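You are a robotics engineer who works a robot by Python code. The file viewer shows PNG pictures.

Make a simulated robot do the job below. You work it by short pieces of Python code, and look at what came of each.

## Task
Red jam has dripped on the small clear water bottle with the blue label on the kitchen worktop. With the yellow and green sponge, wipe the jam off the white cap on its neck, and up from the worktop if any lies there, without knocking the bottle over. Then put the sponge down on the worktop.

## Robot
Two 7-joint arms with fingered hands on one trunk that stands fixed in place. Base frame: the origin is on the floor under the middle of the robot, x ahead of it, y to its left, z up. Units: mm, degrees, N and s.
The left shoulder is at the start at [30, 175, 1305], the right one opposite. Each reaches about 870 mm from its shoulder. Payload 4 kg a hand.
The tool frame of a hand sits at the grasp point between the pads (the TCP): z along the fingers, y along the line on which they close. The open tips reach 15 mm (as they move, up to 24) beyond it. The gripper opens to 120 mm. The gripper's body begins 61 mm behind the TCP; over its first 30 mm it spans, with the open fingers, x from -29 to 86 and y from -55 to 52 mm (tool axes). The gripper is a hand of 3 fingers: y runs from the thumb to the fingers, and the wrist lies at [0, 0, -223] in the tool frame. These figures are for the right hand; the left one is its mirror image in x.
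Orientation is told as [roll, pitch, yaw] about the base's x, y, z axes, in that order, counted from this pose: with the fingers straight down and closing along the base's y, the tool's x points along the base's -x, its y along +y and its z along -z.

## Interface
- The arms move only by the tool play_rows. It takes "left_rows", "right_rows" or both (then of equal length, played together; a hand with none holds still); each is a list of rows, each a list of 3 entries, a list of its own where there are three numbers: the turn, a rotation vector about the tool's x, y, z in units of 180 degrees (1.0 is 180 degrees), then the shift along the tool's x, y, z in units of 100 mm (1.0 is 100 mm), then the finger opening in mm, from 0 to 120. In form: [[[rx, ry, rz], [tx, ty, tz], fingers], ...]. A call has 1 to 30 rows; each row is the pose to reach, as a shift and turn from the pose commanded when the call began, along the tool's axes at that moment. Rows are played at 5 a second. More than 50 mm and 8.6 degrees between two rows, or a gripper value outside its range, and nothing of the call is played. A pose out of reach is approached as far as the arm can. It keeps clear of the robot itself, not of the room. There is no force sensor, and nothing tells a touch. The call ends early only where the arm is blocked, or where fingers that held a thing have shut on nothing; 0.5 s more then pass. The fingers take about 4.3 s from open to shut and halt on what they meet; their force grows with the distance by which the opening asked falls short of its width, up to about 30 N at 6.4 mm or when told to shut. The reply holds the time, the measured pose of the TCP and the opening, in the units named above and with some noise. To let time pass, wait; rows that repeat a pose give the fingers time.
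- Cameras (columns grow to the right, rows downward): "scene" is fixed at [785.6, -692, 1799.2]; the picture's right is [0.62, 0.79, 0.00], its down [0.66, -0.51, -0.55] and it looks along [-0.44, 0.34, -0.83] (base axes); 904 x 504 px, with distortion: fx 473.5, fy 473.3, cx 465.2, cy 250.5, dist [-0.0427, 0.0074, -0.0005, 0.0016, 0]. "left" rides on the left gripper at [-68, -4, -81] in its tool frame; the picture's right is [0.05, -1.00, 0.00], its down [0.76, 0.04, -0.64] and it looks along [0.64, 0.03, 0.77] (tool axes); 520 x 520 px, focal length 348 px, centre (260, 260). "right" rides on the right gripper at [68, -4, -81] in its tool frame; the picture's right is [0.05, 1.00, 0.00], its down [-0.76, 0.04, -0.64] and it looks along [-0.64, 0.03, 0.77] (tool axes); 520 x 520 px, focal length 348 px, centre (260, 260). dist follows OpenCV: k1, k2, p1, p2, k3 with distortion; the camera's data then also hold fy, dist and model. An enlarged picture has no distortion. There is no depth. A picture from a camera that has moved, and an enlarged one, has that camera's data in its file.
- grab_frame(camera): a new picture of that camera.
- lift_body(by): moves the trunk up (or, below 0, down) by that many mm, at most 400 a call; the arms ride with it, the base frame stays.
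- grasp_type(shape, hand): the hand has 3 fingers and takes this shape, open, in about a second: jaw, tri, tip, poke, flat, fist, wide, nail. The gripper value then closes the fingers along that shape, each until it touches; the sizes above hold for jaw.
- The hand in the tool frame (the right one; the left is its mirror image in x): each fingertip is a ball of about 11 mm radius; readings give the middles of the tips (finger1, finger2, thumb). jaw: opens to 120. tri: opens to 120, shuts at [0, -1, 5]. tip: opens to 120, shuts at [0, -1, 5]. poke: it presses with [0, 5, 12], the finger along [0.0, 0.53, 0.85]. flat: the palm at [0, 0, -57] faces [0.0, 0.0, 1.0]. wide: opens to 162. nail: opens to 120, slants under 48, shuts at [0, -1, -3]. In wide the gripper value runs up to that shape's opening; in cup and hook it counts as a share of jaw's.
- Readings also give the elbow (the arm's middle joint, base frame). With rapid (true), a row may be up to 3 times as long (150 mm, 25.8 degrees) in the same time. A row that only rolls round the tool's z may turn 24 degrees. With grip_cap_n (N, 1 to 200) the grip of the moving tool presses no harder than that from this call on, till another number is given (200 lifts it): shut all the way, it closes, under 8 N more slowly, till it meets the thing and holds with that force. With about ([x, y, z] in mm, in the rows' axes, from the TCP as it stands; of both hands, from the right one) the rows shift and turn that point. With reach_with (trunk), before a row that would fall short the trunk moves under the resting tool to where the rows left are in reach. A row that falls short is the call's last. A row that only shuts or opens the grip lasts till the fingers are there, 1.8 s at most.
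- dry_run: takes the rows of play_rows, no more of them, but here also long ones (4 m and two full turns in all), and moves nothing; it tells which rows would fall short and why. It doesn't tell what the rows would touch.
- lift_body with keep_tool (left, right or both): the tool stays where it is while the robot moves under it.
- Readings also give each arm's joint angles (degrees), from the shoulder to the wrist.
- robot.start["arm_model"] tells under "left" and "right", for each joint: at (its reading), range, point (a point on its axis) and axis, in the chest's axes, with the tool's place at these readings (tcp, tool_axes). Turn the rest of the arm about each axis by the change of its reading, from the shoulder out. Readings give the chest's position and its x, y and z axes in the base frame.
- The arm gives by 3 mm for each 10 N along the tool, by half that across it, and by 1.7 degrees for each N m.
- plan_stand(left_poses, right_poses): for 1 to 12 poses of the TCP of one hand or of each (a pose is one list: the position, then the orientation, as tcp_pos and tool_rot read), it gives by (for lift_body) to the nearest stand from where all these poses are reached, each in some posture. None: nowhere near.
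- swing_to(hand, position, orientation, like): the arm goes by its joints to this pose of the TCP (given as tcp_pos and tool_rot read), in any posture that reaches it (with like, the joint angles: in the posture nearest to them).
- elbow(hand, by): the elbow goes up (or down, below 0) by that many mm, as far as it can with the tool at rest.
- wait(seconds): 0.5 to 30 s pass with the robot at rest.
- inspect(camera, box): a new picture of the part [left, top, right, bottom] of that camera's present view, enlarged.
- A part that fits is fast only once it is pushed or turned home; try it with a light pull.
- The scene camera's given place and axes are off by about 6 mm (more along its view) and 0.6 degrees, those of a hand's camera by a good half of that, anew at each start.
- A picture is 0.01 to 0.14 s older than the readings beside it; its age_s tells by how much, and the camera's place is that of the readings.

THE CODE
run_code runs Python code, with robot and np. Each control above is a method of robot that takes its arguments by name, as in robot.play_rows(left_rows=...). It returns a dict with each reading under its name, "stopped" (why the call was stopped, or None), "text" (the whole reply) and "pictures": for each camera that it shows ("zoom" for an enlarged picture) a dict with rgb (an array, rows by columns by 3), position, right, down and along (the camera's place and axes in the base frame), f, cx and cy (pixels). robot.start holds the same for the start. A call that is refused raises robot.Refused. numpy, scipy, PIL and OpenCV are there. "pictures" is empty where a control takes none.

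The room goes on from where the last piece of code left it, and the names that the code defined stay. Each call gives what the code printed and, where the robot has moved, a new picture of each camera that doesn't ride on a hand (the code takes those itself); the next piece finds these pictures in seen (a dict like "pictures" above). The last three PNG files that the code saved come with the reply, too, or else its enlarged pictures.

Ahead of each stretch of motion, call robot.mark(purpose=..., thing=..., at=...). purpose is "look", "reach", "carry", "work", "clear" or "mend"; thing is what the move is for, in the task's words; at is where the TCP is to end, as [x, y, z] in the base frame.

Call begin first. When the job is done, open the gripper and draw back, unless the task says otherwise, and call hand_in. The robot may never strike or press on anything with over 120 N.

Request:
begin()

```text
The code runs in /workdir/runs/start0.
clock: 0.0
left_tcp_pos: [372.4, -66.4, 1322.2]
left_tool_rot: [0.0, 0.0, -0.1]
left_grip_width: 119.7
left_shape: jaw
left_fingertips: [[-14.7, 71.2, 4.4], [15.0, 71.0, 4.9], [-0.4, -71.3, 3.3]]
left_joint angles: [-53.7, 27.9, -15.7, 95.7, -8.7, 70.2, 132.9]
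left_elbow: [147.4, 132.0, 1616.2]
right_tcp_pos: [153.3, -541.9, 1240.4]
right_tool_rot: [0.0, 0.0, 0.1]
right_grip_width: 119.8
right_shape: jaw
right_fingertips: [[16.1, 70.1, 4.7], [-15.2, 71.1, 5.0], [0.2, -72.2, 3.0]]
right_joint angles: [24.8, -5.5, -39.5, 112.0, -14.7, 54.8, -148.1]
right_elbow: [15.9, -306.7, 1613.3]
trunk travel left (down, up): [-366.0, 174.0]
chest position: [-0.1, 0.9, 1304.6]
chest axes: [[1.0, 0.0, -0.0002], [0.0, 1.0, 0.0], [0.0002, 0.0, 1.0]]
at 0 s; pictures: scene
```

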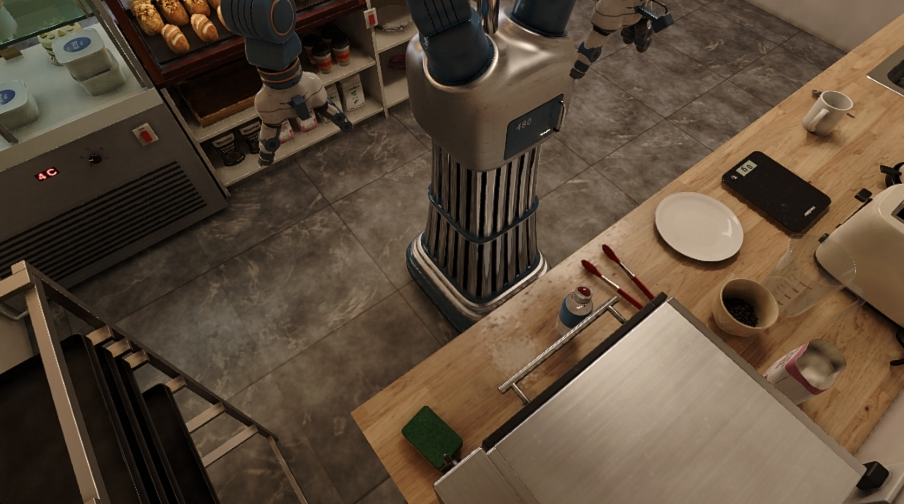

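```python
import json
from PIL import Image
s=robot.start
print({k:v for k,v in s.items() if k not in('pictures','text')})
p=s['pictures']['scene']
print({k:v for k,v in p.items() if k!='rgb'})
z1=robot.inspect(camera='scene',box=[480,240,680,400])['pictures']['zoom']
z2=robot.inspect(camera='scene',box=[540,270,620,350])['pictures']['zoom']
z3=robot.inspect(camera='scene',box=[380,385,500,495])['pictures']['zoom']
for z in(z1,z2,z3): print({k:(v if k!='rgb' else v.shape) for k,v in z.items()})
```

```text
{'stopped': None, 'clock': 0.0, 'left_tcp_pos': [372.4, -66.4, 1322.2], 'left_tool_rot': [0.0, 0.0, -0.1], 'left_grip_width': 119.7, 'left_shape': 'jaw', 'left_fingertips': [[-14.7, 71.2, 4.4], [15.0, 71.0, 4.9], [-0.4, -71.3, 3.3]], 'left_joint angles': [-53.7, 27.9, -15.7, 95.7, -8.7, 70.2, 132.9], 'left_elbow': [147.4, 132.0, 1616.2], 'right_tcp_pos': [153.3, -541.9, 1240.4], 'right_tool_rot': [0.0, 0.0, 0.1], 'right_grip_width': 119.8, 'right_shape': 'jaw', 'right_fingertips': [[16.1, 70.1, 4.7], [-15.2, 71.1, 5.0], [0.2, -72.2, 3.0]], 'right_joint angles': [24.8, -5.5, -39.5, 112.0, -14.7, 54.8, -148.1], 'right_elbow': [15.9, -306.7, 1613.3], 'trunk travel left (down, up)': [-366.0, 174.0], 'chest position': [-0.1, 0.9, 1304.6], 'chest axes': [[1.0, 0.0, -0.0002], [0.0, 1.0, 0.0], [0.0002, 0.0, 1.0]], 'arm_model': {'left': {'at': [-53.72, 27.91, -15.66, 95.75, -8.72, 70.25, 132.88], 'range': [[-129.0, 129.0], [-84.0, 118.0], [-147.0, 147.0], [2.0, 147.0], [-164.0, 164.0], [-115.0, 115.0], [-172.0, 172.0]], 'point': [[29.8, 120.2, -150.1], [29.7, 175.1, 0.2], [57.4, 169.9, 96.0], [147.8, 134.6, 310.8], [228.1, 67.4, 311.1], [372.2, -66.4, 240.6], [372.2, -66.4, 170.6]], 'axis': [[-0.0002, 0.3429, 0.9394], [0.8062, 0.5558, -0.2027], [-0.2768, 0.0514, -0.9596], [0.6352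, 0.7591, -0.1425], [-0.6898, 0.6405, 0.3377], [0.6805, 0.7327, 0.0002], [-0.0003, 0.0001, 1.0]], 'slides': [False, False, False, False, False, False, False], 'tcp': [372.3, -66.4, 18.0], 'tool_axes': [[-1.0, 0.0, -0.0003], [0.0, 1.0, -0.0001], [0.0003, -0.0001, -1.0]]}, 'right': {'at': [24.8, -5.53, -39.47, 111.96, -14.66, 54.83, -148.08], 'range': [[-129.0, 129.0], [-84.0, 118.0], [-147.0, 147.0], [2.0, 147.0], [-164.0, 164.0], [-115.0, 115.0], [-172.0, 172.0]], 'point': [[29.8, -120.1, -150.1], [29.7, -174.9, 0.2], [21.0, -205.2, 94.9], [16.0, -307.2, 307.4], [61.4, -397.2, 279.3], [151.7, -542.2, 159.0], [151.8, -542.2, 89.0]], 'axis': [[0.0002, 0.3429, -0.9394], [0.4194, 0.8527, 0.3113], [-0.0877, -0.3033, 0.9489], [0.8982, 0.3879, 0.207], [0.4324, -0.6938, -0.5759], [0.8487, 0.5289, 0.0001], [0.0001, 0.0, -1.0]], 'slides': [False, False, False, False, False, False, False], 'tcp': [151.8, -542.2, -63.6], 'tool_axes': [[-1.0, -0.0001, -0.0001], [-0.0001, 1.0, -0.0001], [0.0001, 0.0, -1.0]]}}}
{'position': array([ 785.6, -692. , 1799.2]), 'right': array([0.6157, 0.788 , 0.    ]), 'down': array([ 0.6563, -0.5129, -0.5534]), 'along': array([-0.436 ,  0.3407, -0.8329]), 'f': 473.5, 'cx': 465.2, 'cy': 250.5, 'fy': 473.3, 'dist': array([-0.0427,  0.0074, -0.0005,  0.0016,  0.    ]), 'model': 'radial', 'age_s': 0.034}
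{'position': array([ 785.6, -692. , 1799.2]), 'right': array([0.6157, 0.788 , 0.    ]), 'down': array([ 0.6563, -0.5129, -0.5534]), 'along': array([-0.436 ,  0.3407, -0.8329]), 'f': 1481.0, 'cx': 89.3, 'cy': 32.8, 'age_s': 0.034, 'rgb': (506, 904, 3)}
{'position': array([ 785.6, -692. , 1799.2]), 'right': array([0.6157, 0.788 , 0.    ]), 'down': array([ 0.6563, -0.5129, -0.5534]), 'along': array([-0.436 ,  0.3407, -0.8329]), 'f': 2976.5, 'cx': -272.3, 'cy': -123.0, 'age_s': 0.034, 'rgb': (506, 904, 3)}
{'position': array([ 785.6, -692. , 1799.2]), 'right': array([0.6157, 0.788 , 0.    ]), 'down': array([ 0.6563, -0.5129, -0.5534]), 'along': array([-0.436 ,  0.3407, -0.8329]), 'f': 2122.5, 'cx': 567.4, 'cy': -605.6, 'age_s': 0.034, 'rgb': (506, 904, 3)}
at 0 s; pictures: 002_zoom.png, 003_zoom.png, 004_zoom.png
```

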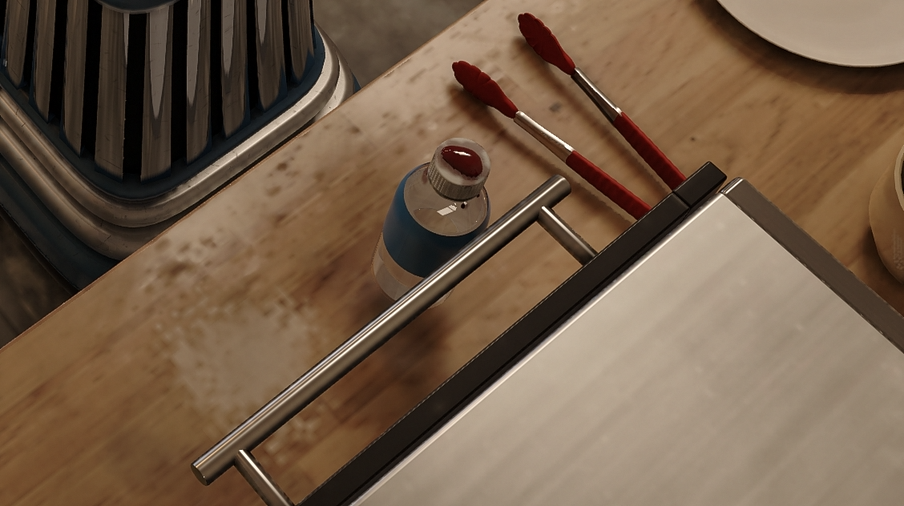

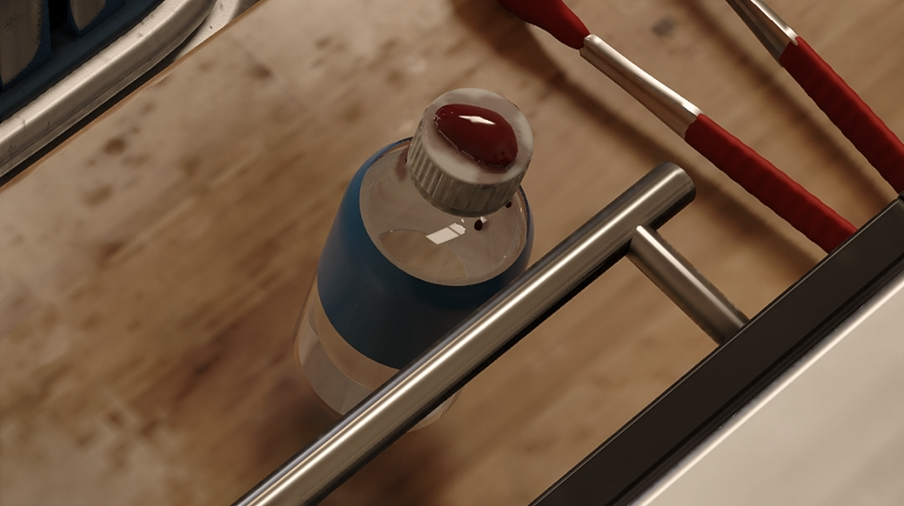

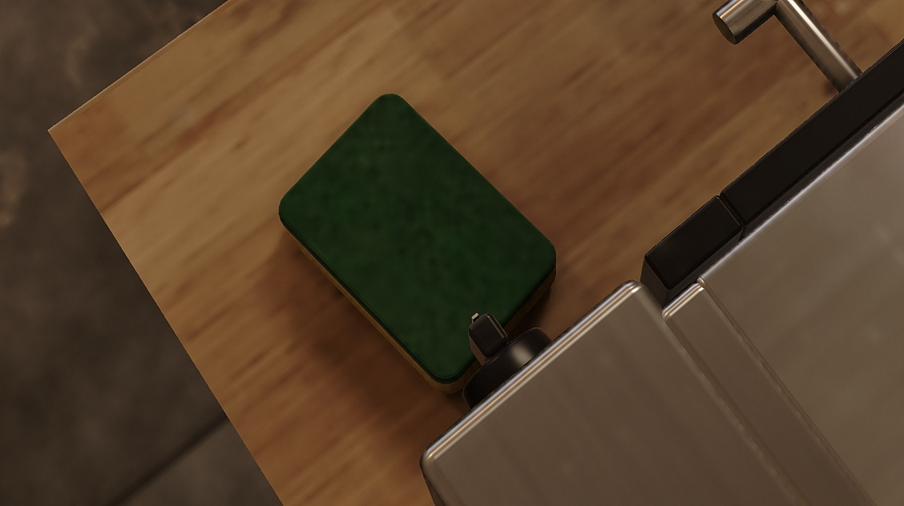

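```python
L0=robot.grab_frame(camera='left')['pictures']['left']
R0=robot.grab_frame(camera='right')['pictures']['right']
for z in(L0,R0): print({k:(v if k!='rgb' else v.shape) for k,v in z.items()})
Image.fromarray(L0['rgb']).resize((1040,1040),Image.LANCZOS).save('L0.png')
Image.fromarray(R0['rgb']).resize((1040,1040),Image.LANCZOS).save('R0.png')
Image.fromarray(p['rgb']).resize((1808,1008),Image.LANCZOS).save('S0.png')
```

```text
{'position': array([ 440.1,  -71. , 1402.4]), 'right': array([-0.0548, -0.9985,  0.    ]), 'down': array([-0.7646,  0.042 ,  0.6432]), 'along': array([-0.6422,  0.0352, -0.7657]), 'f': 347.9, 'cx': 260.0, 'cy': 260.0, 'age_s': 0.018, 'rgb': (520, 520, 3)}
{'position': array([  84.9, -545.5, 1323.8]), 'right': array([-0.0536,  0.9985,  0.0017]), 'down': array([0.7651, 0.04  , 0.6426]), 'along': array([ 0.6416,  0.0357, -0.7662]), 'f': 347.9, 'cx': 260.0, 'cy': 260.0, 'age_s': 0.044, 'rgb': (520, 520, 3)}
at 0 s; pictures: L0.png, R0.png, S0.png
```

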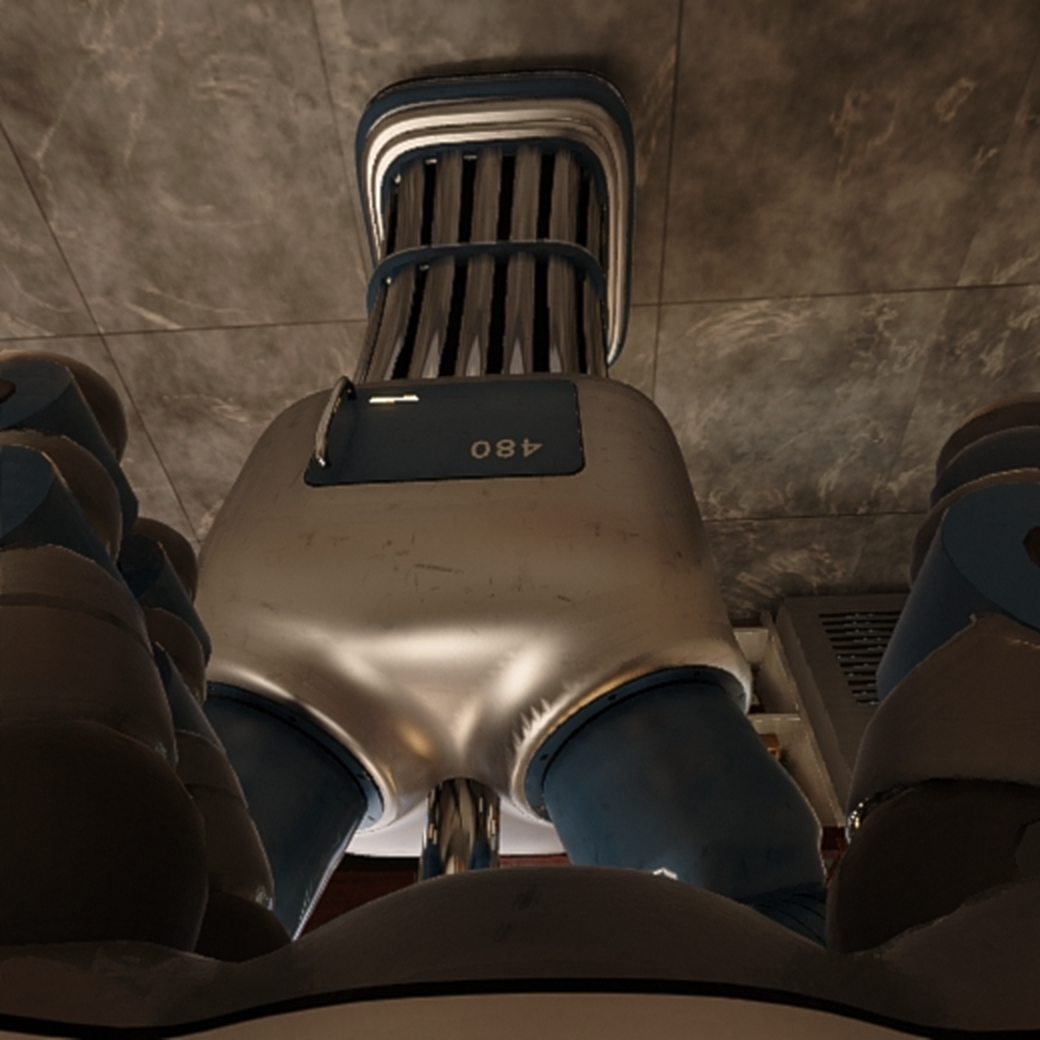

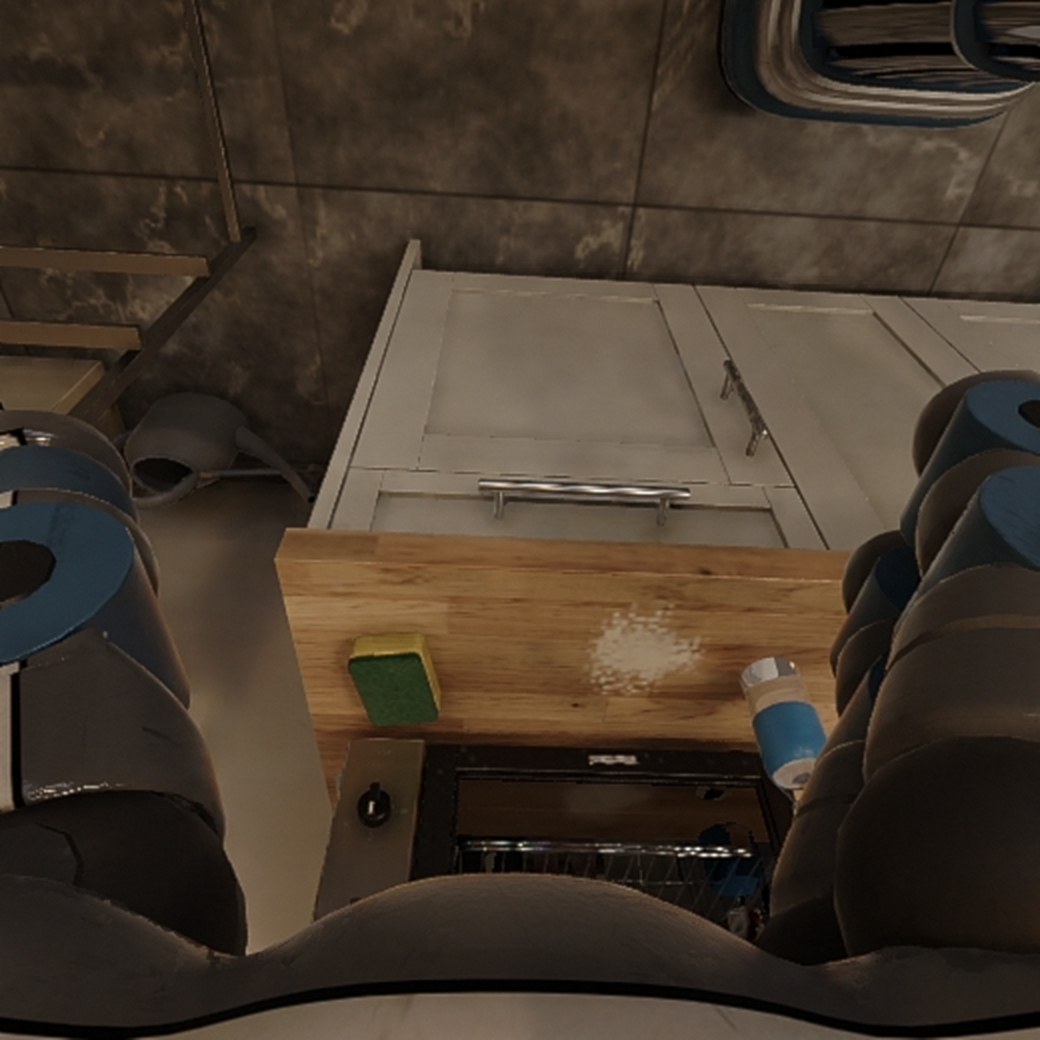

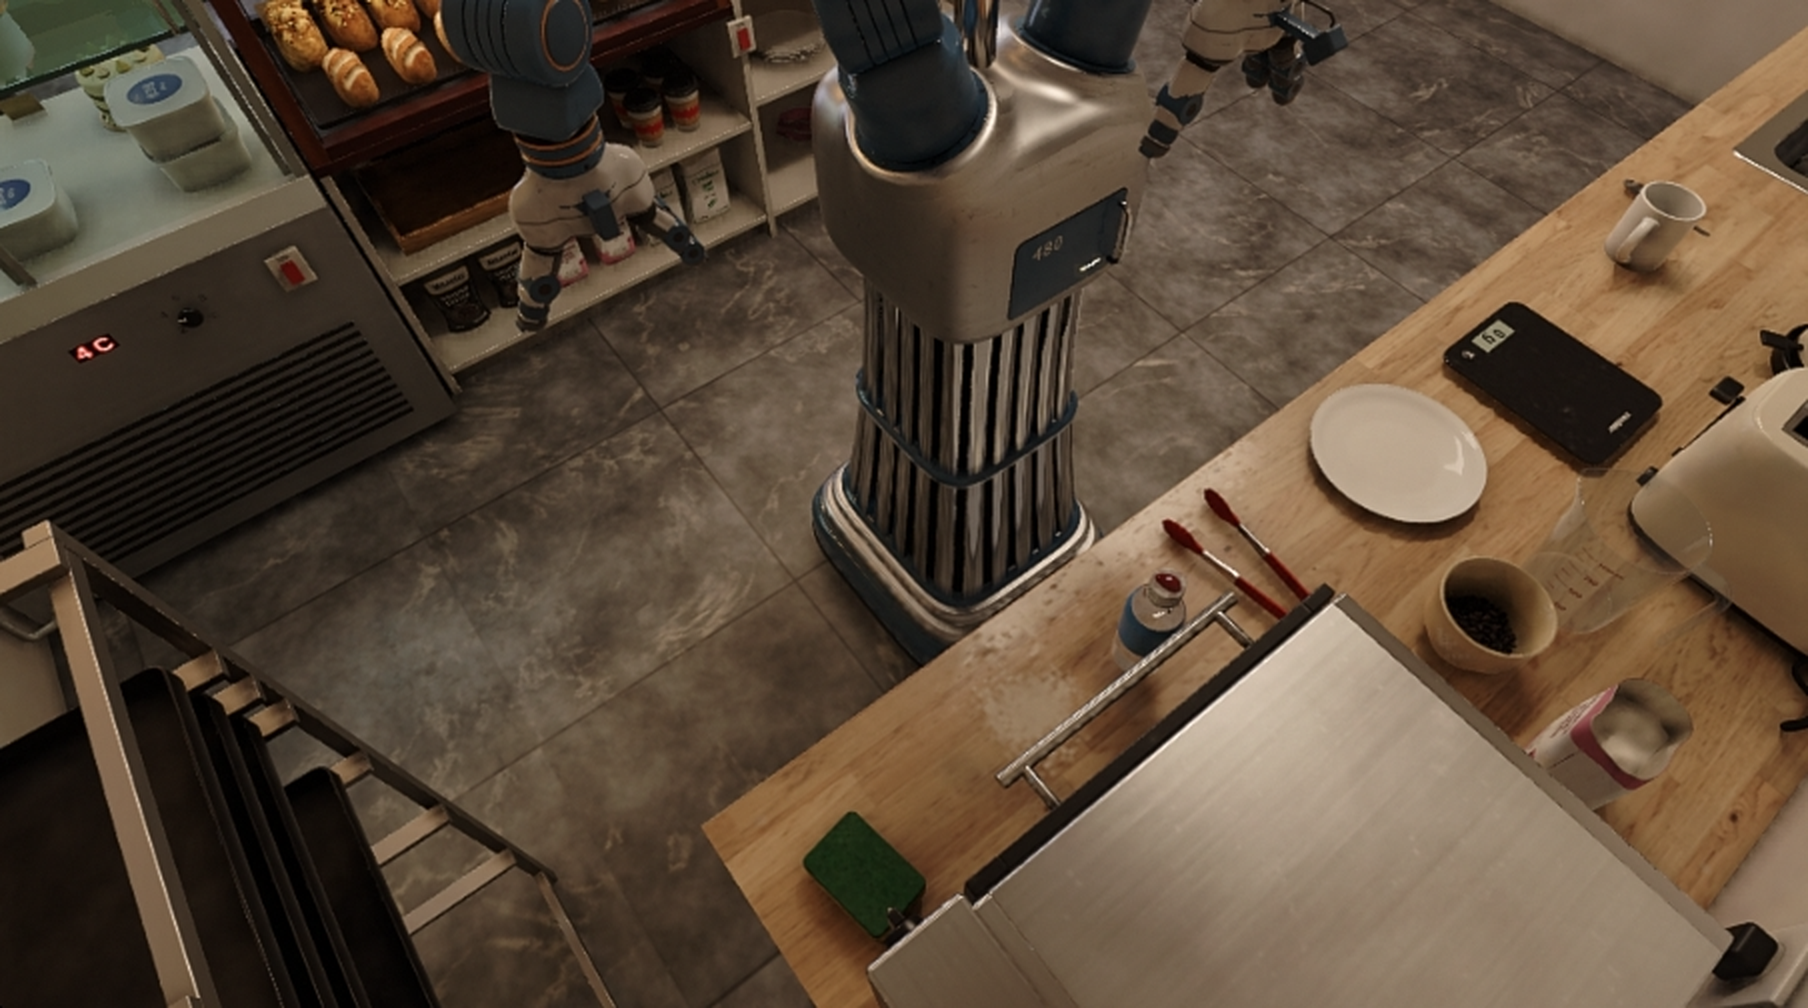

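```python
r1=robot.inspect(camera='right',box=[125,255,245,375])['pictures']['zoom']
r2=robot.inspect(camera='right',box=[340,315,440,415])['pictures']['zoom']
r3=robot.inspect(camera='right',box=[130,230,430,480])['pictures']['zoom']
for z in(r1,r2,r3): print({k:(v if k!='rgb' else v.shape) for k,v in z.items()})
```

```text
{'position': array([  84.9, -545.5, 1323.8]), 'right': array([-0.0536,  0.9985,  0.0017]), 'down': array([0.7651, 0.04  , 0.6426]), 'along': array([ 0.6416,  0.0357, -0.7662]), 'f': 1507.4, 'cx': 585.0, 'cy': 21.7, 'age_s': 0.044, 'rgb': (520, 520, 3)}
{'position': array([  84.9, -545.5, 1323.8]), 'right': array([-0.0536,  0.9985,  0.0017]), 'down': array([0.7651, 0.04  , 0.6426]), 'along': array([ 0.6416,  0.0357, -0.7662]), 'f': 1808.9, 'cx': -416.0, 'cy': -286.0, 'age_s': 0.044, 'rgb': (520, 520, 3)}
{'position': array([  84.9, -545.5, 1323.8]), 'right': array([-0.0536,  0.9985,  0.0017]), 'down': array([0.7651, 0.04  , 0.6426]), 'along': array([ 0.6416,  0.0357, -0.7662]), 'f': 603.0, 'cx': 225.3, 'cy': 95.3, 'age_s': 0.044, 'rgb': (520, 520, 3)}
at 0 s; pictures: 007_zoom.png, 008_zoom.png, 009_zoom.png
```

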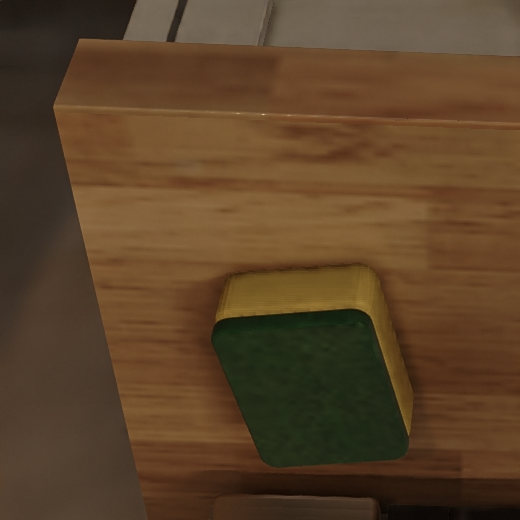

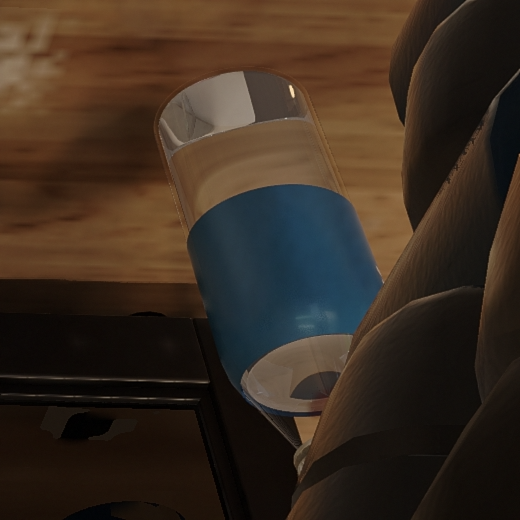

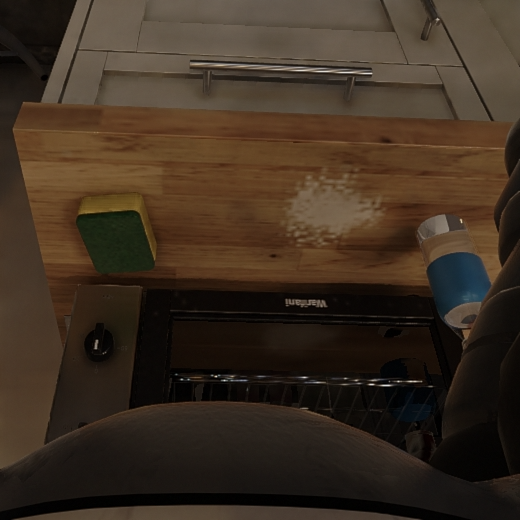

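```python
import cv2
from scipy.spatial.transform import Rotation as Rot, Slerp
np.set_printoptions(precision=1,suppress=True)
def ray(c,u,v):
    fy=c.get('fy',c['f'])
    if c.get('dist') is not None:
        K=np.array([[c['f'],0,c['cx']],[0,fy,c['cy']],[0,0,1]])
        x,y=cv2.undistortPoints(np.array([[[u,v]]],float),K,np.array(c['dist'])).ravel()
    else:
        x,y=(u-c['cx'])/c['f'],(v-c['cy'])/fy
    d=x*np.array(c['right'])+y*np.array(c['down'])+np.array(c['along'])
    return np.array(c['position'],float),d/np.linalg.norm(d)
def proj(c,P):
    P=np.atleast_2d(P)-np.array(c['position'])
    x=P@c['right'];y=P@c['down'];z=P@c['along']
    x=x/z;y=y/z
    if c.get('dist') is not None:
        k1,k2,p1,p2,k3=c['dist'];r=x*x+y*y;q=1+k1*r+k2*r*r+k3*r**3
        x,y=x*q+2*p1*x*y+p2*(r+2*x*x),y*q+p1*(r+2*y*y)+2*p2*x*y
    return np.c_[x*c['f']+c['cx'],y*c.get('fy',c['f'])+c['cy']]
def tri(*obs):
    A=np.zeros((3,3));b=np.zeros(3);rs=[ray(*o) for o in obs]
    for o,d in rs:
        M=np.eye(3)-np.outer(d,d);A+=M;b+=M@o
    P=np.linalg.solve(A,b)
    return P,[round(float(np.linalg.norm(np.cross(P-o,d))),1) for o,d in rs]
def onz(c,u,v,z):
    o,d=ray(c,u,v);return o+d*(z-o[2])/d[2]
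print('corner',tri((z3,48,130),(r1,54,106)))
print('sponge near-right',tri((z3,273,211),(r1,209,321)))
print('sponge near-left',tri((z3,391,87),(r1,369,306)))
print('sponge far-left',tri((z3,563,255),(r1,413,458)))
print('sponge far-right',tri((z3,446,390),(r1,265,470)))
print('sponge centre',tri((z3,418,234),(r1,315,392)))
```

```text
corner (array([ 476.1, -718.8,  917.4]), [1.2, 1.2])
sponge near-right (array([ 565.2, -665.9,  943.7]), [1.8, 1.8])
sponge near-left (array([ 554.5, -602.7,  942.4]), [1.9, 1.9])
sponge far-left (array([ 647.7, -587.6,  948.2]), [1.1, 1.1])
sponge far-right (array([ 658.2, -650.8,  949.4]), [1.7, 1.7])
sponge centre (array([ 607. , -626.8,  945.4]), [1.6, 1.6])
at 0 s; pictures: none, as the robot has not moved
```

```python
ZT=916
print('front edge',onz(p,351,413,ZT),onz(p,640,205,ZT),onz(p,880,33,ZT),onz(R0,420,290,ZT), onz(R0,138,279,ZT))
print('oven bottom', onz(r3,77,285,ZT),onz(r3,143,287,ZT),onz(r3,425,293,ZT))
print('oven bottom z+15', onz(r3,77,285,ZT+15),onz(r3,143,287,ZT+15),onz(r3,425,293,ZT+15))
# bottle axis: planes
print('bottle base', onz(r2,237,125,ZT), onz(z2,378,355,ZT))
print('label top centre', tri((z2,445,211),(r2,312,375)))
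for z in (1030,1040,1050,1060,1070,1080,1090): print(z,onz(z2,476,135,z))
for z in (1100,1130,1160,1190,1220): print(z,'handle',onz(z1,200,472,z),onz(z1,562,184,z),'oven top corners',onz(z1,710,162,z),onz(z1,738,180,z),onz(z3,422,460,z),'knob',onz(z3,478,318,z))
print('flour',onz(r3,328,208,ZT),onz(z1,245,355,ZT))
print('tongs',onz(z1,455,65,ZT+8),onz(z1,522,15,ZT+8),onz(z1,645,212,ZT+8),onz(z1,680,182,ZT+8))
print('plate',onz(p,699,227,ZT+15),onz(p,657,205,ZT+15))
```

```text
front edge [ 476.5 -716.9  916. ] [478.4  81.1 916. ] [ 490.1 1316.7  916. ] [ 477.1 -259.3  916. ] [ 476.2 -719.5  916. ]
oven bottom [ 731.8 -688.   916. ] [ 732.1 -609.2  916. ] [ 727.7 -266.6  916. ]
oven bottom z+15 [ 708.1 -682.8  931. ] [ 708.3 -606.9  931. ] [ 704.  -276.9  931. ]
bottle base [ 608.9 -278.8  916. ] [ 597.7 -279.5  916. ]
label top centre (array([ 600.3, -283.8, 1020.9]), [2.8, 2.8])
1030 [ 589.7 -260.3 1030. ]
1040 [ 592.3 -265.9 1040. ]
1050 [ 594.8 -271.5 1050. ]
1060 [ 597.4 -277.2 1060. ]
1070 [ 599.9 -282.8 1070. ]
1080 [ 602.4 -288.4 1080. ]
1090 [ 605. -294. 1090.]
1100 handle [ 648.6 -518.4 1100. ] [ 650.  -267.6 1100. ] oven top corners [ 689.8 -195.1 1100. ] [ 706.  -192.1 1100. ] [ 692.  -673.6 1100. ] knob [ 670.8 -637.1 1100. ]
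1130 handle [ 654.5 -525.9 1130. ] [ 655.8 -285.8 1130. ] oven top corners [ 693.9 -216.4 1130. ] [ 709.4 -213.5 1130. ] [ 696.  -674.4 1130. ] knob [ 675.7 -639.4 1130. ]
1160 handle [ 660.4 -533.3 1160. ] [ 661.6 -304.  1160. ] oven top corners [ 698.  -237.7 1160. ] [ 712.8 -235.  1160. ] [ 700.  -675.2 1160. ] knob [ 680.6 -641.8 1160. ]
1190 handle [ 666.2 -540.8 1190. ] [ 667.5 -322.2 1190. ] oven top corners [ 702.2 -259.1 1190. ] [ 716.2 -256.4 1190. ] [ 704.1 -676.  1190. ] knob [ 685.5 -644.2 1190. ]
1220 handle [ 672.1 -548.2 1220. ] [ 673.3 -340.4 1220. ] oven top corners [ 706.3 -280.4 1220. ] [ 719.7 -277.9 1220. ] [ 708.1 -676.8 1220. ] knob [ 690.5 -646.5 1220. ]
flour [ 574.6 -410.9  916. ] [ 573.9 -403.   916. ]
tongs [ 506.2 -149.1  924. ] [506.  -80.7 924. ] [ 663.5 -133.4  924. ] [663.2 -97.8 924. ]
plate [610.5 125.7 931. ] [508.6 100.1 931. ]
at 0 s; pictures: none, as the robot has not moved
```

```python
g=robot.grab_frame(camera='scene')
print([k for k in g.keys()])
print(g['text'][:600])
h1=robot.inspect(camera='scene',box=[200,0,400,180])['pictures']['zoom']
h2=robot.inspect(camera='scene',box=[560,0,700,90])['pictures']['zoom']
print('rack foot',onz(R0,125,117,0))
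for rp in ([580,-631,947,0,-30,9],[580,-631,947,0,-35,9],[580,-631,947,-3,-30,4],[580,-631,947,0,-30,0],[580,-631,947,0,-27,-5]):
    try:
        r=robot.plan_stand(left_poses=[[600,-283,972,0,-85,-28]],right_poses=[rp,[595,-283,1100,0,-30,10]])
        print(rp,r['text'][:300])
    except robot.Refused as e: print(rp,'refused',e)
```

```text
['stopped', 'text', 'taken', 'pictures']
taken
rack foot [  531.6 -1018.3     0. ]
[580, -631, 947, 0, -30, 9] by: None
[580, -631, 947, 0, -35, 9] by: None
[580, -631, 947, -3, -30, 4] by: None
[580, -631, 947, 0, -30, 0] by: None
[580, -631, 947, 0, -27, -5] by: None
at 0 s; pictures: scene, 011_zoom.png, 012_zoom.png
```

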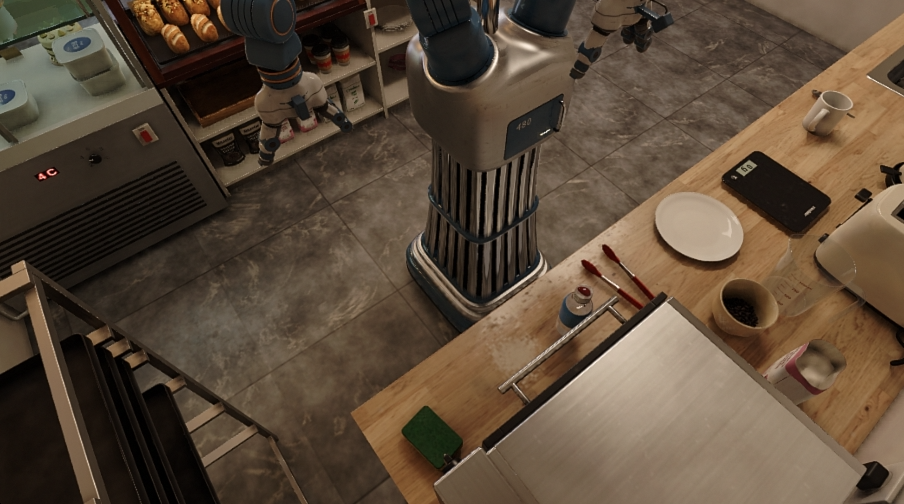

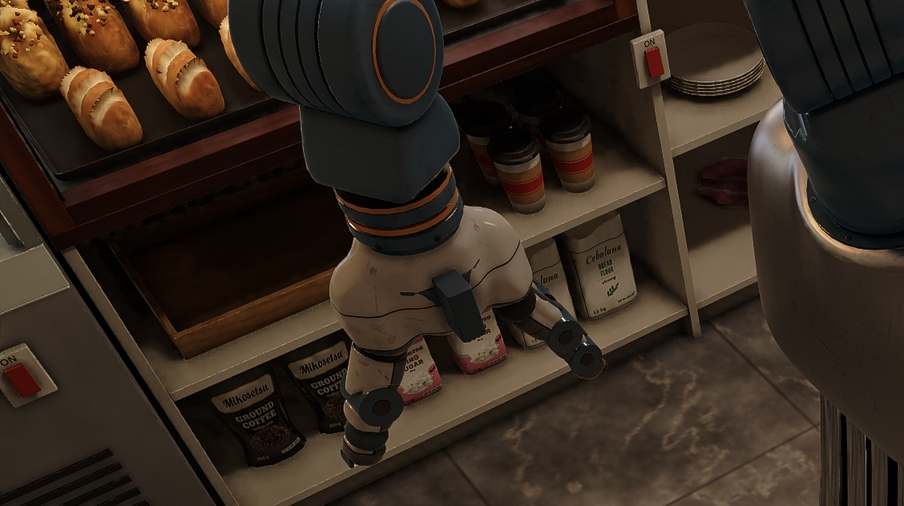

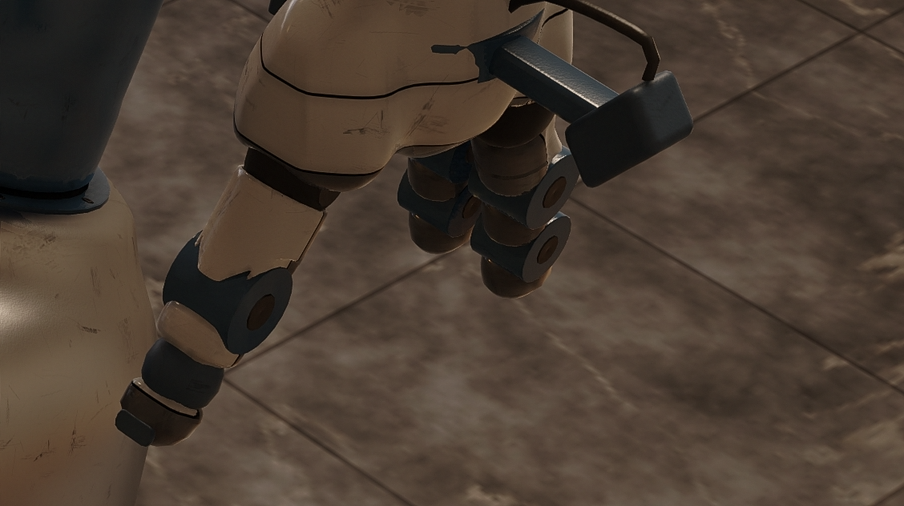

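```python
def ps(l=None,r=None):
    kw={}
    if l: kw['left_poses']=l
    if r: kw['right_poses']=r
    try: return robot.plan_stand(**kw)['text'][:200]
    except robot.Refused as e: return 'refused '+str(e)
for rp in ([580,-631,947,0,-30,9],[580,-631,947,0,-35,9],[580,-631,947,0,-45,9],[580,-631,947,-3,-30,4],[580,-631,947,0,-30,0],[580,-631,947,-4,-30,0],[580,-631,947,0,-27,-5],[580,-631,947,0,-30,-10],[580,-631,947,0,-35,0],[580,-631,947,0,-40,0],[595,-283,1100,0,-30,10]):
    print('R',rp,ps(r=[rp]))
for lp in ([600,-283,972,0,-85,-28],[600,-283,972,0,-85,-40],[600,-283,972,0,-85,-55],[600,-283,972,0,-75,-28],[600,-283,972,0,-75,-40],[600,-283,972,0,-60,-40],[600,-283,972,0,-60,-60]):
    print('L',lp,ps(l=[lp]))
```

```text
R [580, -631, 947, 0, -30, 9] by: None
R [580, -631, 947, 0, -35, 9] by: None
R [580, -631, 947, 0, -45, 9] by: None
R [580, -631, 947, -3, -30, 4] by: None
R [580, -631, 947, 0, -30, 0] by: None
R [580, -631, 947, -4, -30, 0] by: None
R [580, -631, 947, 0, -27, -5] by: None
R [580, -631, 947, 0, -30, -10] by: None
R [580, -631, 947, 0, -35, 0] by: None
R [580, -631, 947, 0, -40, 0] by: -200.0
R [595, -283, 1100, 0, -30, 10] by: 0.0
L [600, -283, 972, 0, -85, -28] by: -300.0
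L [600, -283, 972, 0, -85, -40] by: -300.0
L [600, -283, 972, 0, -85, -55] by: -300.0
L [600, -283, 972, 0, -75, -28] by: -200.0
L [600, -283, 972, 0, -75, -40] by: -200.0
L [600, -283, 972, 0, -60, -40] by: -200.0
L [600, -283, 972, 0, -60, -60] by: -200.0
at 0 s; pictures: scene
```

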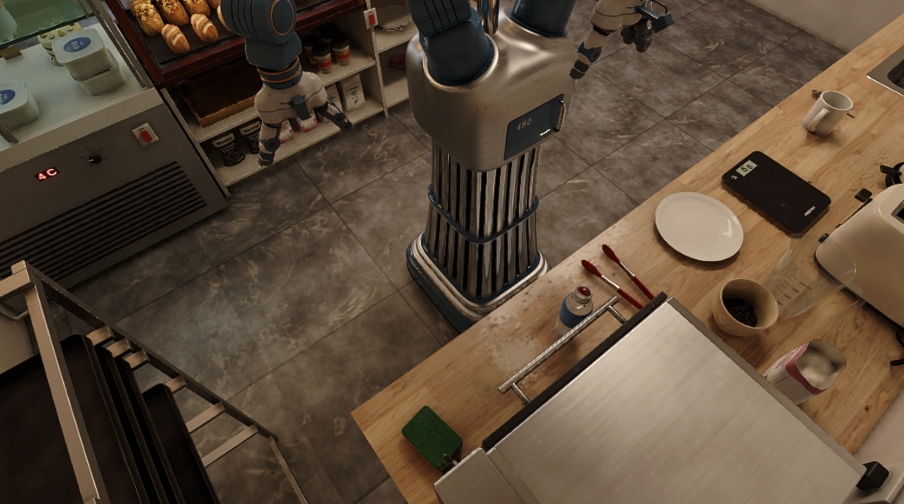

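```python
R00=np.diag([-1.,1,-1])
def RM(rpy): return Rot.from_euler('xyz',rpy,degrees=True).as_matrix()@R00
def RPY(R): return Rot.from_matrix(R@R00).as_euler('xyz',degrees=True)
cmd={'left':(np.array([372.4,-66.4,1322.4]),RM([0,0,0])),'right':(np.array([152.6,-542.0,1240.7]),RM([0,0,0]))}
def row(h,P,R,g):
    P0,Rr=cmd[h]
    return [list(map(float,Rot.from_matrix(Rr.T@R).as_rotvec()/np.pi)),list(map(float,Rr.T@(np.array(P)-P0)/100)),float(g)]
def dry(h,poses):
    try: return robot.dry_run(**{h+'_rows':[row(h,*q) for q in poses]})
    except robot.Refused as e: return {'text':'refused '+str(e)}
SH={'right':np.array([29.7,-174.9,1304.8]),'left':np.array([29.7,175.1,1304.8])}
for rpy in ([0,-30,9],[0,-35,9],[0,-40,9],[-3,-30,4],[0,-30,0],[-4,-30,0],[0,-35,0],[0,-30,-10]):
    P=np.array([580,-631,947+200.]);R=RM(rpy)
    d=dry('right',[(P,R,100)])
    print(rpy,round(np.linalg.norm(P-223*R[:,2]-SH['right'])),d['text'][:500])
print(d.keys())
```

```text
[0, -30, 9] 647 right hand would fall short: row 1 (row 1: the arm is stretched; short by 4.0 mm and 0.0 degrees; no clear posture reaches the last pose from here; it does with the tool turned by [-7.0, -12.0, -5.0] degrees about the base axes; with reach_with the robot looks for a place from which the rows are in reach)
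right fingertips at the last pose, as now bent (base frame): [[558.0, -564.0, 1135.0], [584.0, -560.0, 1150.0], [592.0, -702.0, 1145.0]]
[0, -35, 9] 638 every row is in reach
right fingertips at the last pose, as now bent (base frame): [[559.0, -564.0, 1135.0], [583.0, -560.0, 1152.0], [592.0, -702.0, 1145.0]]
[0, -40, 9] 629 every row is in reach
right fingertips at the last pose, as now bent (base frame): [[560.0, -563.0, 1134.0], [583.0, -560.0, 1153.0], [593.0, -702.0, 1145.0]]
[-3, -30, 4] 631 every row is in reach
right fingertips at the last pose, as now bent (base frame): [[566.0, -562.0, 1132.0], [592.0, -561.0, 1147.0], [584.0, -703.0, 1148.0]]
[0, -30, 0] 634 every row is in reach
right fingertips at the last pose, as now bent (base frame): [[569.0, -561.0, 1135.0], [595.0, -561.0, 1150.0], [581.0, -703.0, 1145.0]]
[-4, -30, 0] 623 every row is in reach
right fingertips at the last pose, as now bent (base frame): [[571.0, -562.0, 1131.0], [597.0, -562.0, 1146.0], [578.0, -703.0, 1149.0]]
[0, -35, 0] 622 every row is in reach
right fingertips at the last pose, as now bent (base frame): [[570.0, -561.0, 1134.0], [595.0, -561.0, 1152.0], [581.0, -703.0, 1145.0]]
[0, -30, -10] 621 every row is in reach
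right fingertips at the last pose, as now bent (base frame): [[581.0, -560.0, 1135.0], [607.0, -565.0, 1150.0], [568.0, -702.0, 1145.0]]
dict_keys(['stopped', 'text', 'every row is in reach', 'right fingertips at the last pose, as now bent (base frame)', 'pictures'])
at 0 s; pictures: scene
```

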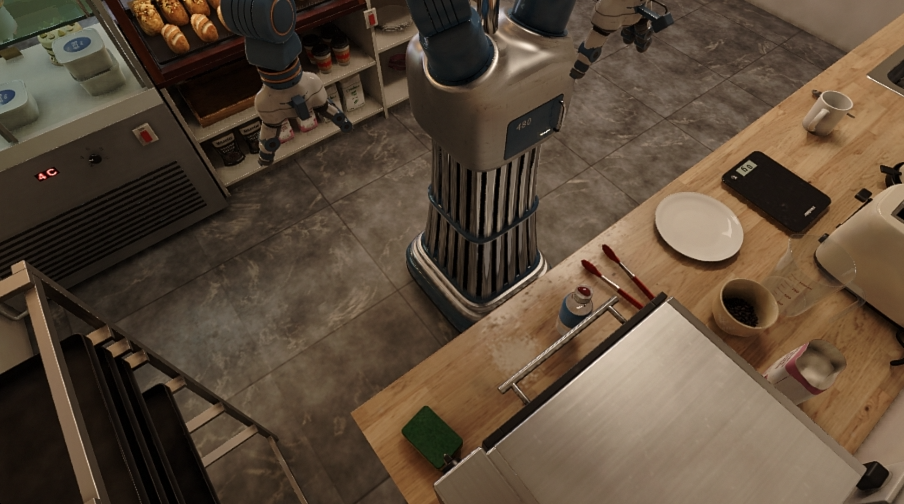

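```python
def interp(A,B,n):
    sl=Slerp([0,1],Rot.from_matrix([A[1],B[1]]))
    return [(A[0]+(B[0]-A[0])*t,sl(t).as_matrix()) for t in np.linspace(0,1,n+1)[1:]]
for dz in (200,240,280):
  for rpy in ([0,-85,-28],[0,-80,-28],[0,-85,-15],[0,-75,-28]):
    R=RM(rpy);P=np.array([598,-282,972.+dz])
    pre=P-130*R[:,2]+[0,0,40]
    poses=interp(cmd['left'],(pre,R),14)+interp((pre,R),(P,R),5)
    d=dry('left',[(a,b,100) for a,b in poses])
    print(dz,rpy,d['text'].split('\n')[0][:400])
for dz in (200,240,280):
  for rpy in ([-3,-30,4],[-3,-32,2],[-3,-33,0]):
    P=np.array([580,-631,947.+dz]);R=RM(rpy)
    print(dz,rpy,round(np.linalg.norm(P-223*R[:,2]-SH['right'])))
```

```text
200 [0, -85, -28] left hand would fall short: row 8, 9, 10, 11, 12, 13, 14, 15, 16, 17, 18, 19 (row 8: the arm would meet the robot's body; short by 8.0 mm and 3.0 degrees; another posture of the arm reaches the last pose; with reach_with the robot looks for a place from which the rows are in reach)
200 [0, -80, -28] left hand would fall short: row 9, 10, 11, 12, 13, 14, 15, 16, 17, 18, 19 (row 9: the arm would meet the robot's body; short by 14.0 mm and 6.0 degrees; another posture of the arm reaches the last pose; with reach_with the robot looks for a place from which the rows are in reach)
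200 [0, -85, -15] left hand would fall short: row 8, 9, 10, 11, 12, 13, 14, 15, 16, 17, 18, 19 (row 8: the arm would meet the robot's body; short by 15.0 mm and 6.0 degrees; another posture of the arm reaches the last pose; with reach_with the robot looks for a place from which the rows are in reach)
200 [0, -75, -28] left hand would fall short: row 9, 10, 11, 12, 13, 14, 15, 16, 17, 18, 19 (row 9: the arm would meet the robot's body; short by 4.0 mm and 1.0 degrees; another posture of the arm reaches the last pose; with reach_with the robot looks for a place from which the rows are in reach)
240 [0, -85, -28] left hand would fall short: row 9, 10, 11, 12, 13, 14, 15, 16, 17, 18, 19 (row 9: the arm would meet the robot's body; short by 16.0 mm and 7.0 degrees; another posture of the arm reaches the last pose; with reach_with the robot looks for a place from which the rows are in reach)
240 [0, -80, -28] left hand would fall short: row 9, 10, 11, 12, 13, 14, 15, 16, 17, 18, 19 (row 9: the arm would meet the robot's body; short by 7.0 mm and 3.0 degrees; another posture of the arm reaches the last pose; with reach_with the robot looks for a place from which the rows are in reach)
240 [0, -85, -15] left hand would fall short: row 8, 9, 10, 11, 12, 13, 14, 15, 16, 17, 18, 19 (row 8: the arm would meet the robot's body; short by 8.0 mm and 3.0 degrees; another posture of the arm reaches the last pose; with reach_with the robot looks for a place from which the rows are in reach)
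240 [0, -75, -28] left hand would fall short: row 10, 11, 12, 13, 14, 15, 16, 17, 18, 19 (row 10: the arm would meet the robot's body; short by 12.0 mm and 5.0 degrees; another posture of the arm reaches the last pose; with reach_with the robot looks for a place from which the rows are in reach)
280 [0, -85, -28] left hand would fall short: row 9, 10, 11, 12, 13, 14, 15, 16, 17, 18, 19 (row 9: the arm would meet the robot's body; short by 10.0 mm and 5.0 degrees; another posture of the arm reaches the last pose; with reach_with the robot looks for a place from which the rows are in reach)
280 [0, -80, -28] left hand would fall short: row 10, 11, 12, 13, 14, 15, 16, 17, 18, 19 (row 10: the arm would meet the robot's body; short by 14.0 mm and 6.0 degrees; another posture of the arm reaches the last pose; with reach_with the robot looks for a place from which the rows are in reach)
280 [0, -85, -15] left hand would fall short: row 9, 10, 11, 12, 13, 14, 15, 16, 17, 18, 19 (row 9: the arm would meet the robot's body; short by 17.0 mm and 7.0 degrees; another posture of the arm reaches the last pose; with reach_with the robot looks for a place from which the rows are in reach)
280 [0, -75, -28] left hand would fall short: row 11, 12, 13, 14, 15, 16, 17, 18, 19 (row 11: the arm would meet the robot's body; short by 17.0 mm and 7.0 degrees; another posture of the arm reaches the last pose; with reach_with the robot looks for a place from which the rows are in reach)
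200 [-3, -30, 4] 631
200 [-3, -32, 2] 623
200 [-3, -33, 0] 618
240 [-3, -30, 4] 634
240 [-3, -32, 2] 627
240 [-3, -33, 0] 622
280 [-3, -30, 4] 640
280 [-3, -32, 2] 633
280 [-3, -33, 0] 627
at 0 s; pictures: scene
```

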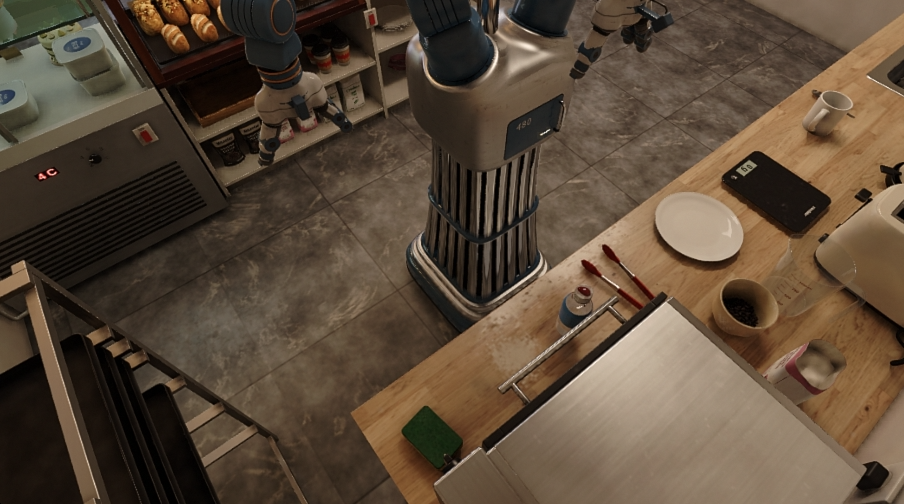

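```python
from scipy.optimize import least_squares
AM=s['arm_model']
def fk(h,q):
    m=AM[h];Rr=np.eye(3);t=np.zeros(3);pts=[]
    for i in range(7):
        a=np.array(m['axis'][i]);a/=np.linalg.norm(a);pt=np.array(m['point'][i])
        pts.append(Rr@pt+t)
        Ri=Rot.from_rotvec(a*np.radians(q[i]-m['at'][i])).as_matrix()
        t=Rr@(pt-Ri@pt)+t;Rr=Rr@Ri
    return Rr@np.array(m['tcp'])+t,Rr@np.array(m['tool_axes']).T,pts
def ik(h,P,R,q0,cz,fix=None):
    m=AM[h];lo,hi=np.array(m['range']).T
    def f(q):
        a,b,_=fk(h,q)
        e=np.r_[a-(P-[0,0,cz]),300*Rot.from_matrix(b.T@R).as_rotvec(),0.005*(q-q0)]
        if fix: e=np.r_[e,q[fix[0]]-fix[1]]
        return e
    r=least_squares(f,np.clip(q0,lo+.1,hi-.1),bounds=(lo,hi))
    return r.x,np.linalg.norm(r.fun[:6])
rng=np.random.default_rng(0)
cz=1304.6-250
P=np.array([598,-282,972.]);R=RM([0,-83,-28])
sol=[]
for k in range(40):
    lo,hi=np.array(AM['left']['range']).T
    q,e=ik('left',P,R,rng.uniform(lo,hi)*.8,cz)
    if e<1: sol.append(np.r_[q,fk('left',q)[2][3]+[0,0,cz]])
sol=np.array(sol);print(sol[np.argsort(sol[:,0])])
def wpath(A,B,n):
    sl=Slerp([0,1],Rot.from_matrix([A[1],B[1]]))
    wa=A[0]-223*A[1][:,2];wb=B[0]-223*B[1][:,2]
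    out=[]
    for t in np.linspace(0,1,n+1)[1:]:
        Rr=sl(t).as_matrix();out.append((wa+(wb-wa)*t+223*Rr[:,2],Rr))
    return out
for dz in (200,250,300):
  for rpy in ([0,-85,-28],[0,-78,-28],[0,-85,-40]):
    R=RM(rpy);P=np.array([598,-282,972.+dz])
    pre=P-70*R[:,2]+[0,0,40]
    poses=wpath(cmd['left'],(pre,R),14)+interp((pre,R),(P,R),5)
    d=dry('left',[(a,b,100) for a,b in poses])
    print(dz,rpy,d['text'].split('\n')[0][:300])
```

```text
[[ -74.5   86.3  -54.2   86.2   18.1  -34.9  121.8  147.  -119.3 1162.5]
 [ -65.5   77.1  -38.2   86.2   21.4  -39.6  100.2  186.8  -83.  1198.9]
 [ -64.3   76.2  -36.2   86.2   21.6  -40.2   97.9  191.9  -78.1 1201.9]
 [ -41.    68.5   -1.5   86.2 -159.9   49.5 -115.7  273.8    7.  1210.4]
 [ -38.4   68.5    2.2   86.2 -160.5   50.4 -119.   281.8   16.  1207.1]
 [ -36.2   68.6    5.4   86.2   19.   -51.1   58.3  288.4   23.5 1203.7]
 [ -34.1   68.9    8.4   86.2   18.5  -51.8   55.8  294.5   30.5 1199.9]
 [ -26.2   70.7   19.8   86.2   16.2  -54.2   46.   316.1   56.3 1181.1]
 [ -26.    70.8   20.2   86.2   16.1  -54.3   45.7  316.8   57.2 1180.3]
 [ -25.7   70.9   20.6   86.2 -164.    54.4 -134.7  317.5   58.  1179.4]
 [ -25.7   70.9   20.6   86.2 -164.    54.4 -134.7  317.5   58.1 1179.4]
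 [ -25.5   71.    21.    86.2   15.9  -54.5   45.   318.1   58.8 1178.8]
 [ -23.5   71.8   24.    86.2   15.2  -55.1   42.4  323.3   65.3 1172.4]
 [ -22.8   72.1   25.    86.2   15.   -55.3   41.5  324.9   67.4 1170.1]
 [ -22.3   72.3   25.8   86.2   14.8  -55.4   40.8  326.3   69.1 1168.2]
 [ -19.8   73.6   29.6   86.2   13.8  -56.1   37.4  332.4   77.  1158.9]
 [ -15.5   76.2   36.3   86.2   11.9  -57.3   31.3  342.1   90.2 1140.1]
 [ -15.3   76.4   36.6   86.2   11.8  -57.4   31.   342.5   90.8 1139.2]
 [ -11.    80.    43.9   86.2    9.5  -58.5   24.   351.1  103.7 1115.3]
 [  -8.2   82.8   48.8   86.2    7.8  -59.1   19.1  355.6  111.2 1097.3]
 [  -4.5   87.7   56.2   86.2    5.1  -59.8   11.5  359.7  120.3 1067.6]
 [  -3.8   88.8   57.6   86.2    4.5  -60.    10.   360.1  121.7 1061.5]
 [  -3.2   89.8   59.    86.2    4.   -60.1    8.5  360.4  122.9 1055.6]
 [  -2.8   90.4   59.9   86.2    3.6  -60.1    7.6  360.4  123.6 1051.9]
 [   0.6   97.6   68.7   86.2   -0.   -60.4   -2.2  358.3  127.6 1011.8]
 [   1.8  101.    72.7   86.2   -1.7  -60.3   -6.7  355.3  127.3  993.6]
 [   4.2  113.3   86.4   86.2   -7.4  -59.2  -22.2  336.4  116.7  934. ]
 [   4.3  118.    91.8   86.2   -9.4  -58.5  -28.1  325.9  108.9  913.7]
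 [   4.3  118.    91.8   86.2   -9.4  -58.5  -28.1  325.9  108.9  913.7]
 [ 107.3  -84.   129.3   86.2   19.2  -35.9  116.5  155.6 -112.  1172.6]
 [ 107.3  -84.   129.3   86.2   19.2  -35.9  116.5  155.6 -112.  1172.6]
 [ 107.3  -84.   129.3   86.2   19.2  -35.9  116.5  155.6 -112.  1172.6]
 [ 107.3  -84.   129.3   86.2   19.2  -35.9  116.5  155.6 -112.  1172.6]
 [ 107.3  -84.   129.3   86.2 -160.8   35.9  -63.5  155.6 -112.  1172.6]
 [ 112.1  -79.1  137.8   86.2 -159.1   38.4  -74.8  176.7  -92.7 1191.9]]
200 [0, -85, -28] every row is in reach
200 [0, -78, -28] every row is in reach
200 [0, -85, -40] every row is in reach
250 [0, -85, -28] every row is in reach
250 [0, -78, -28] every row is in reach
250 [0, -85, -40] every row is in reach
300 [0, -85, -28] every row is in reach
300 [0, -78, -28] every row is in reach
300 [0, -85, -40] every row is in reach
at 0 s; pictures: scene
```

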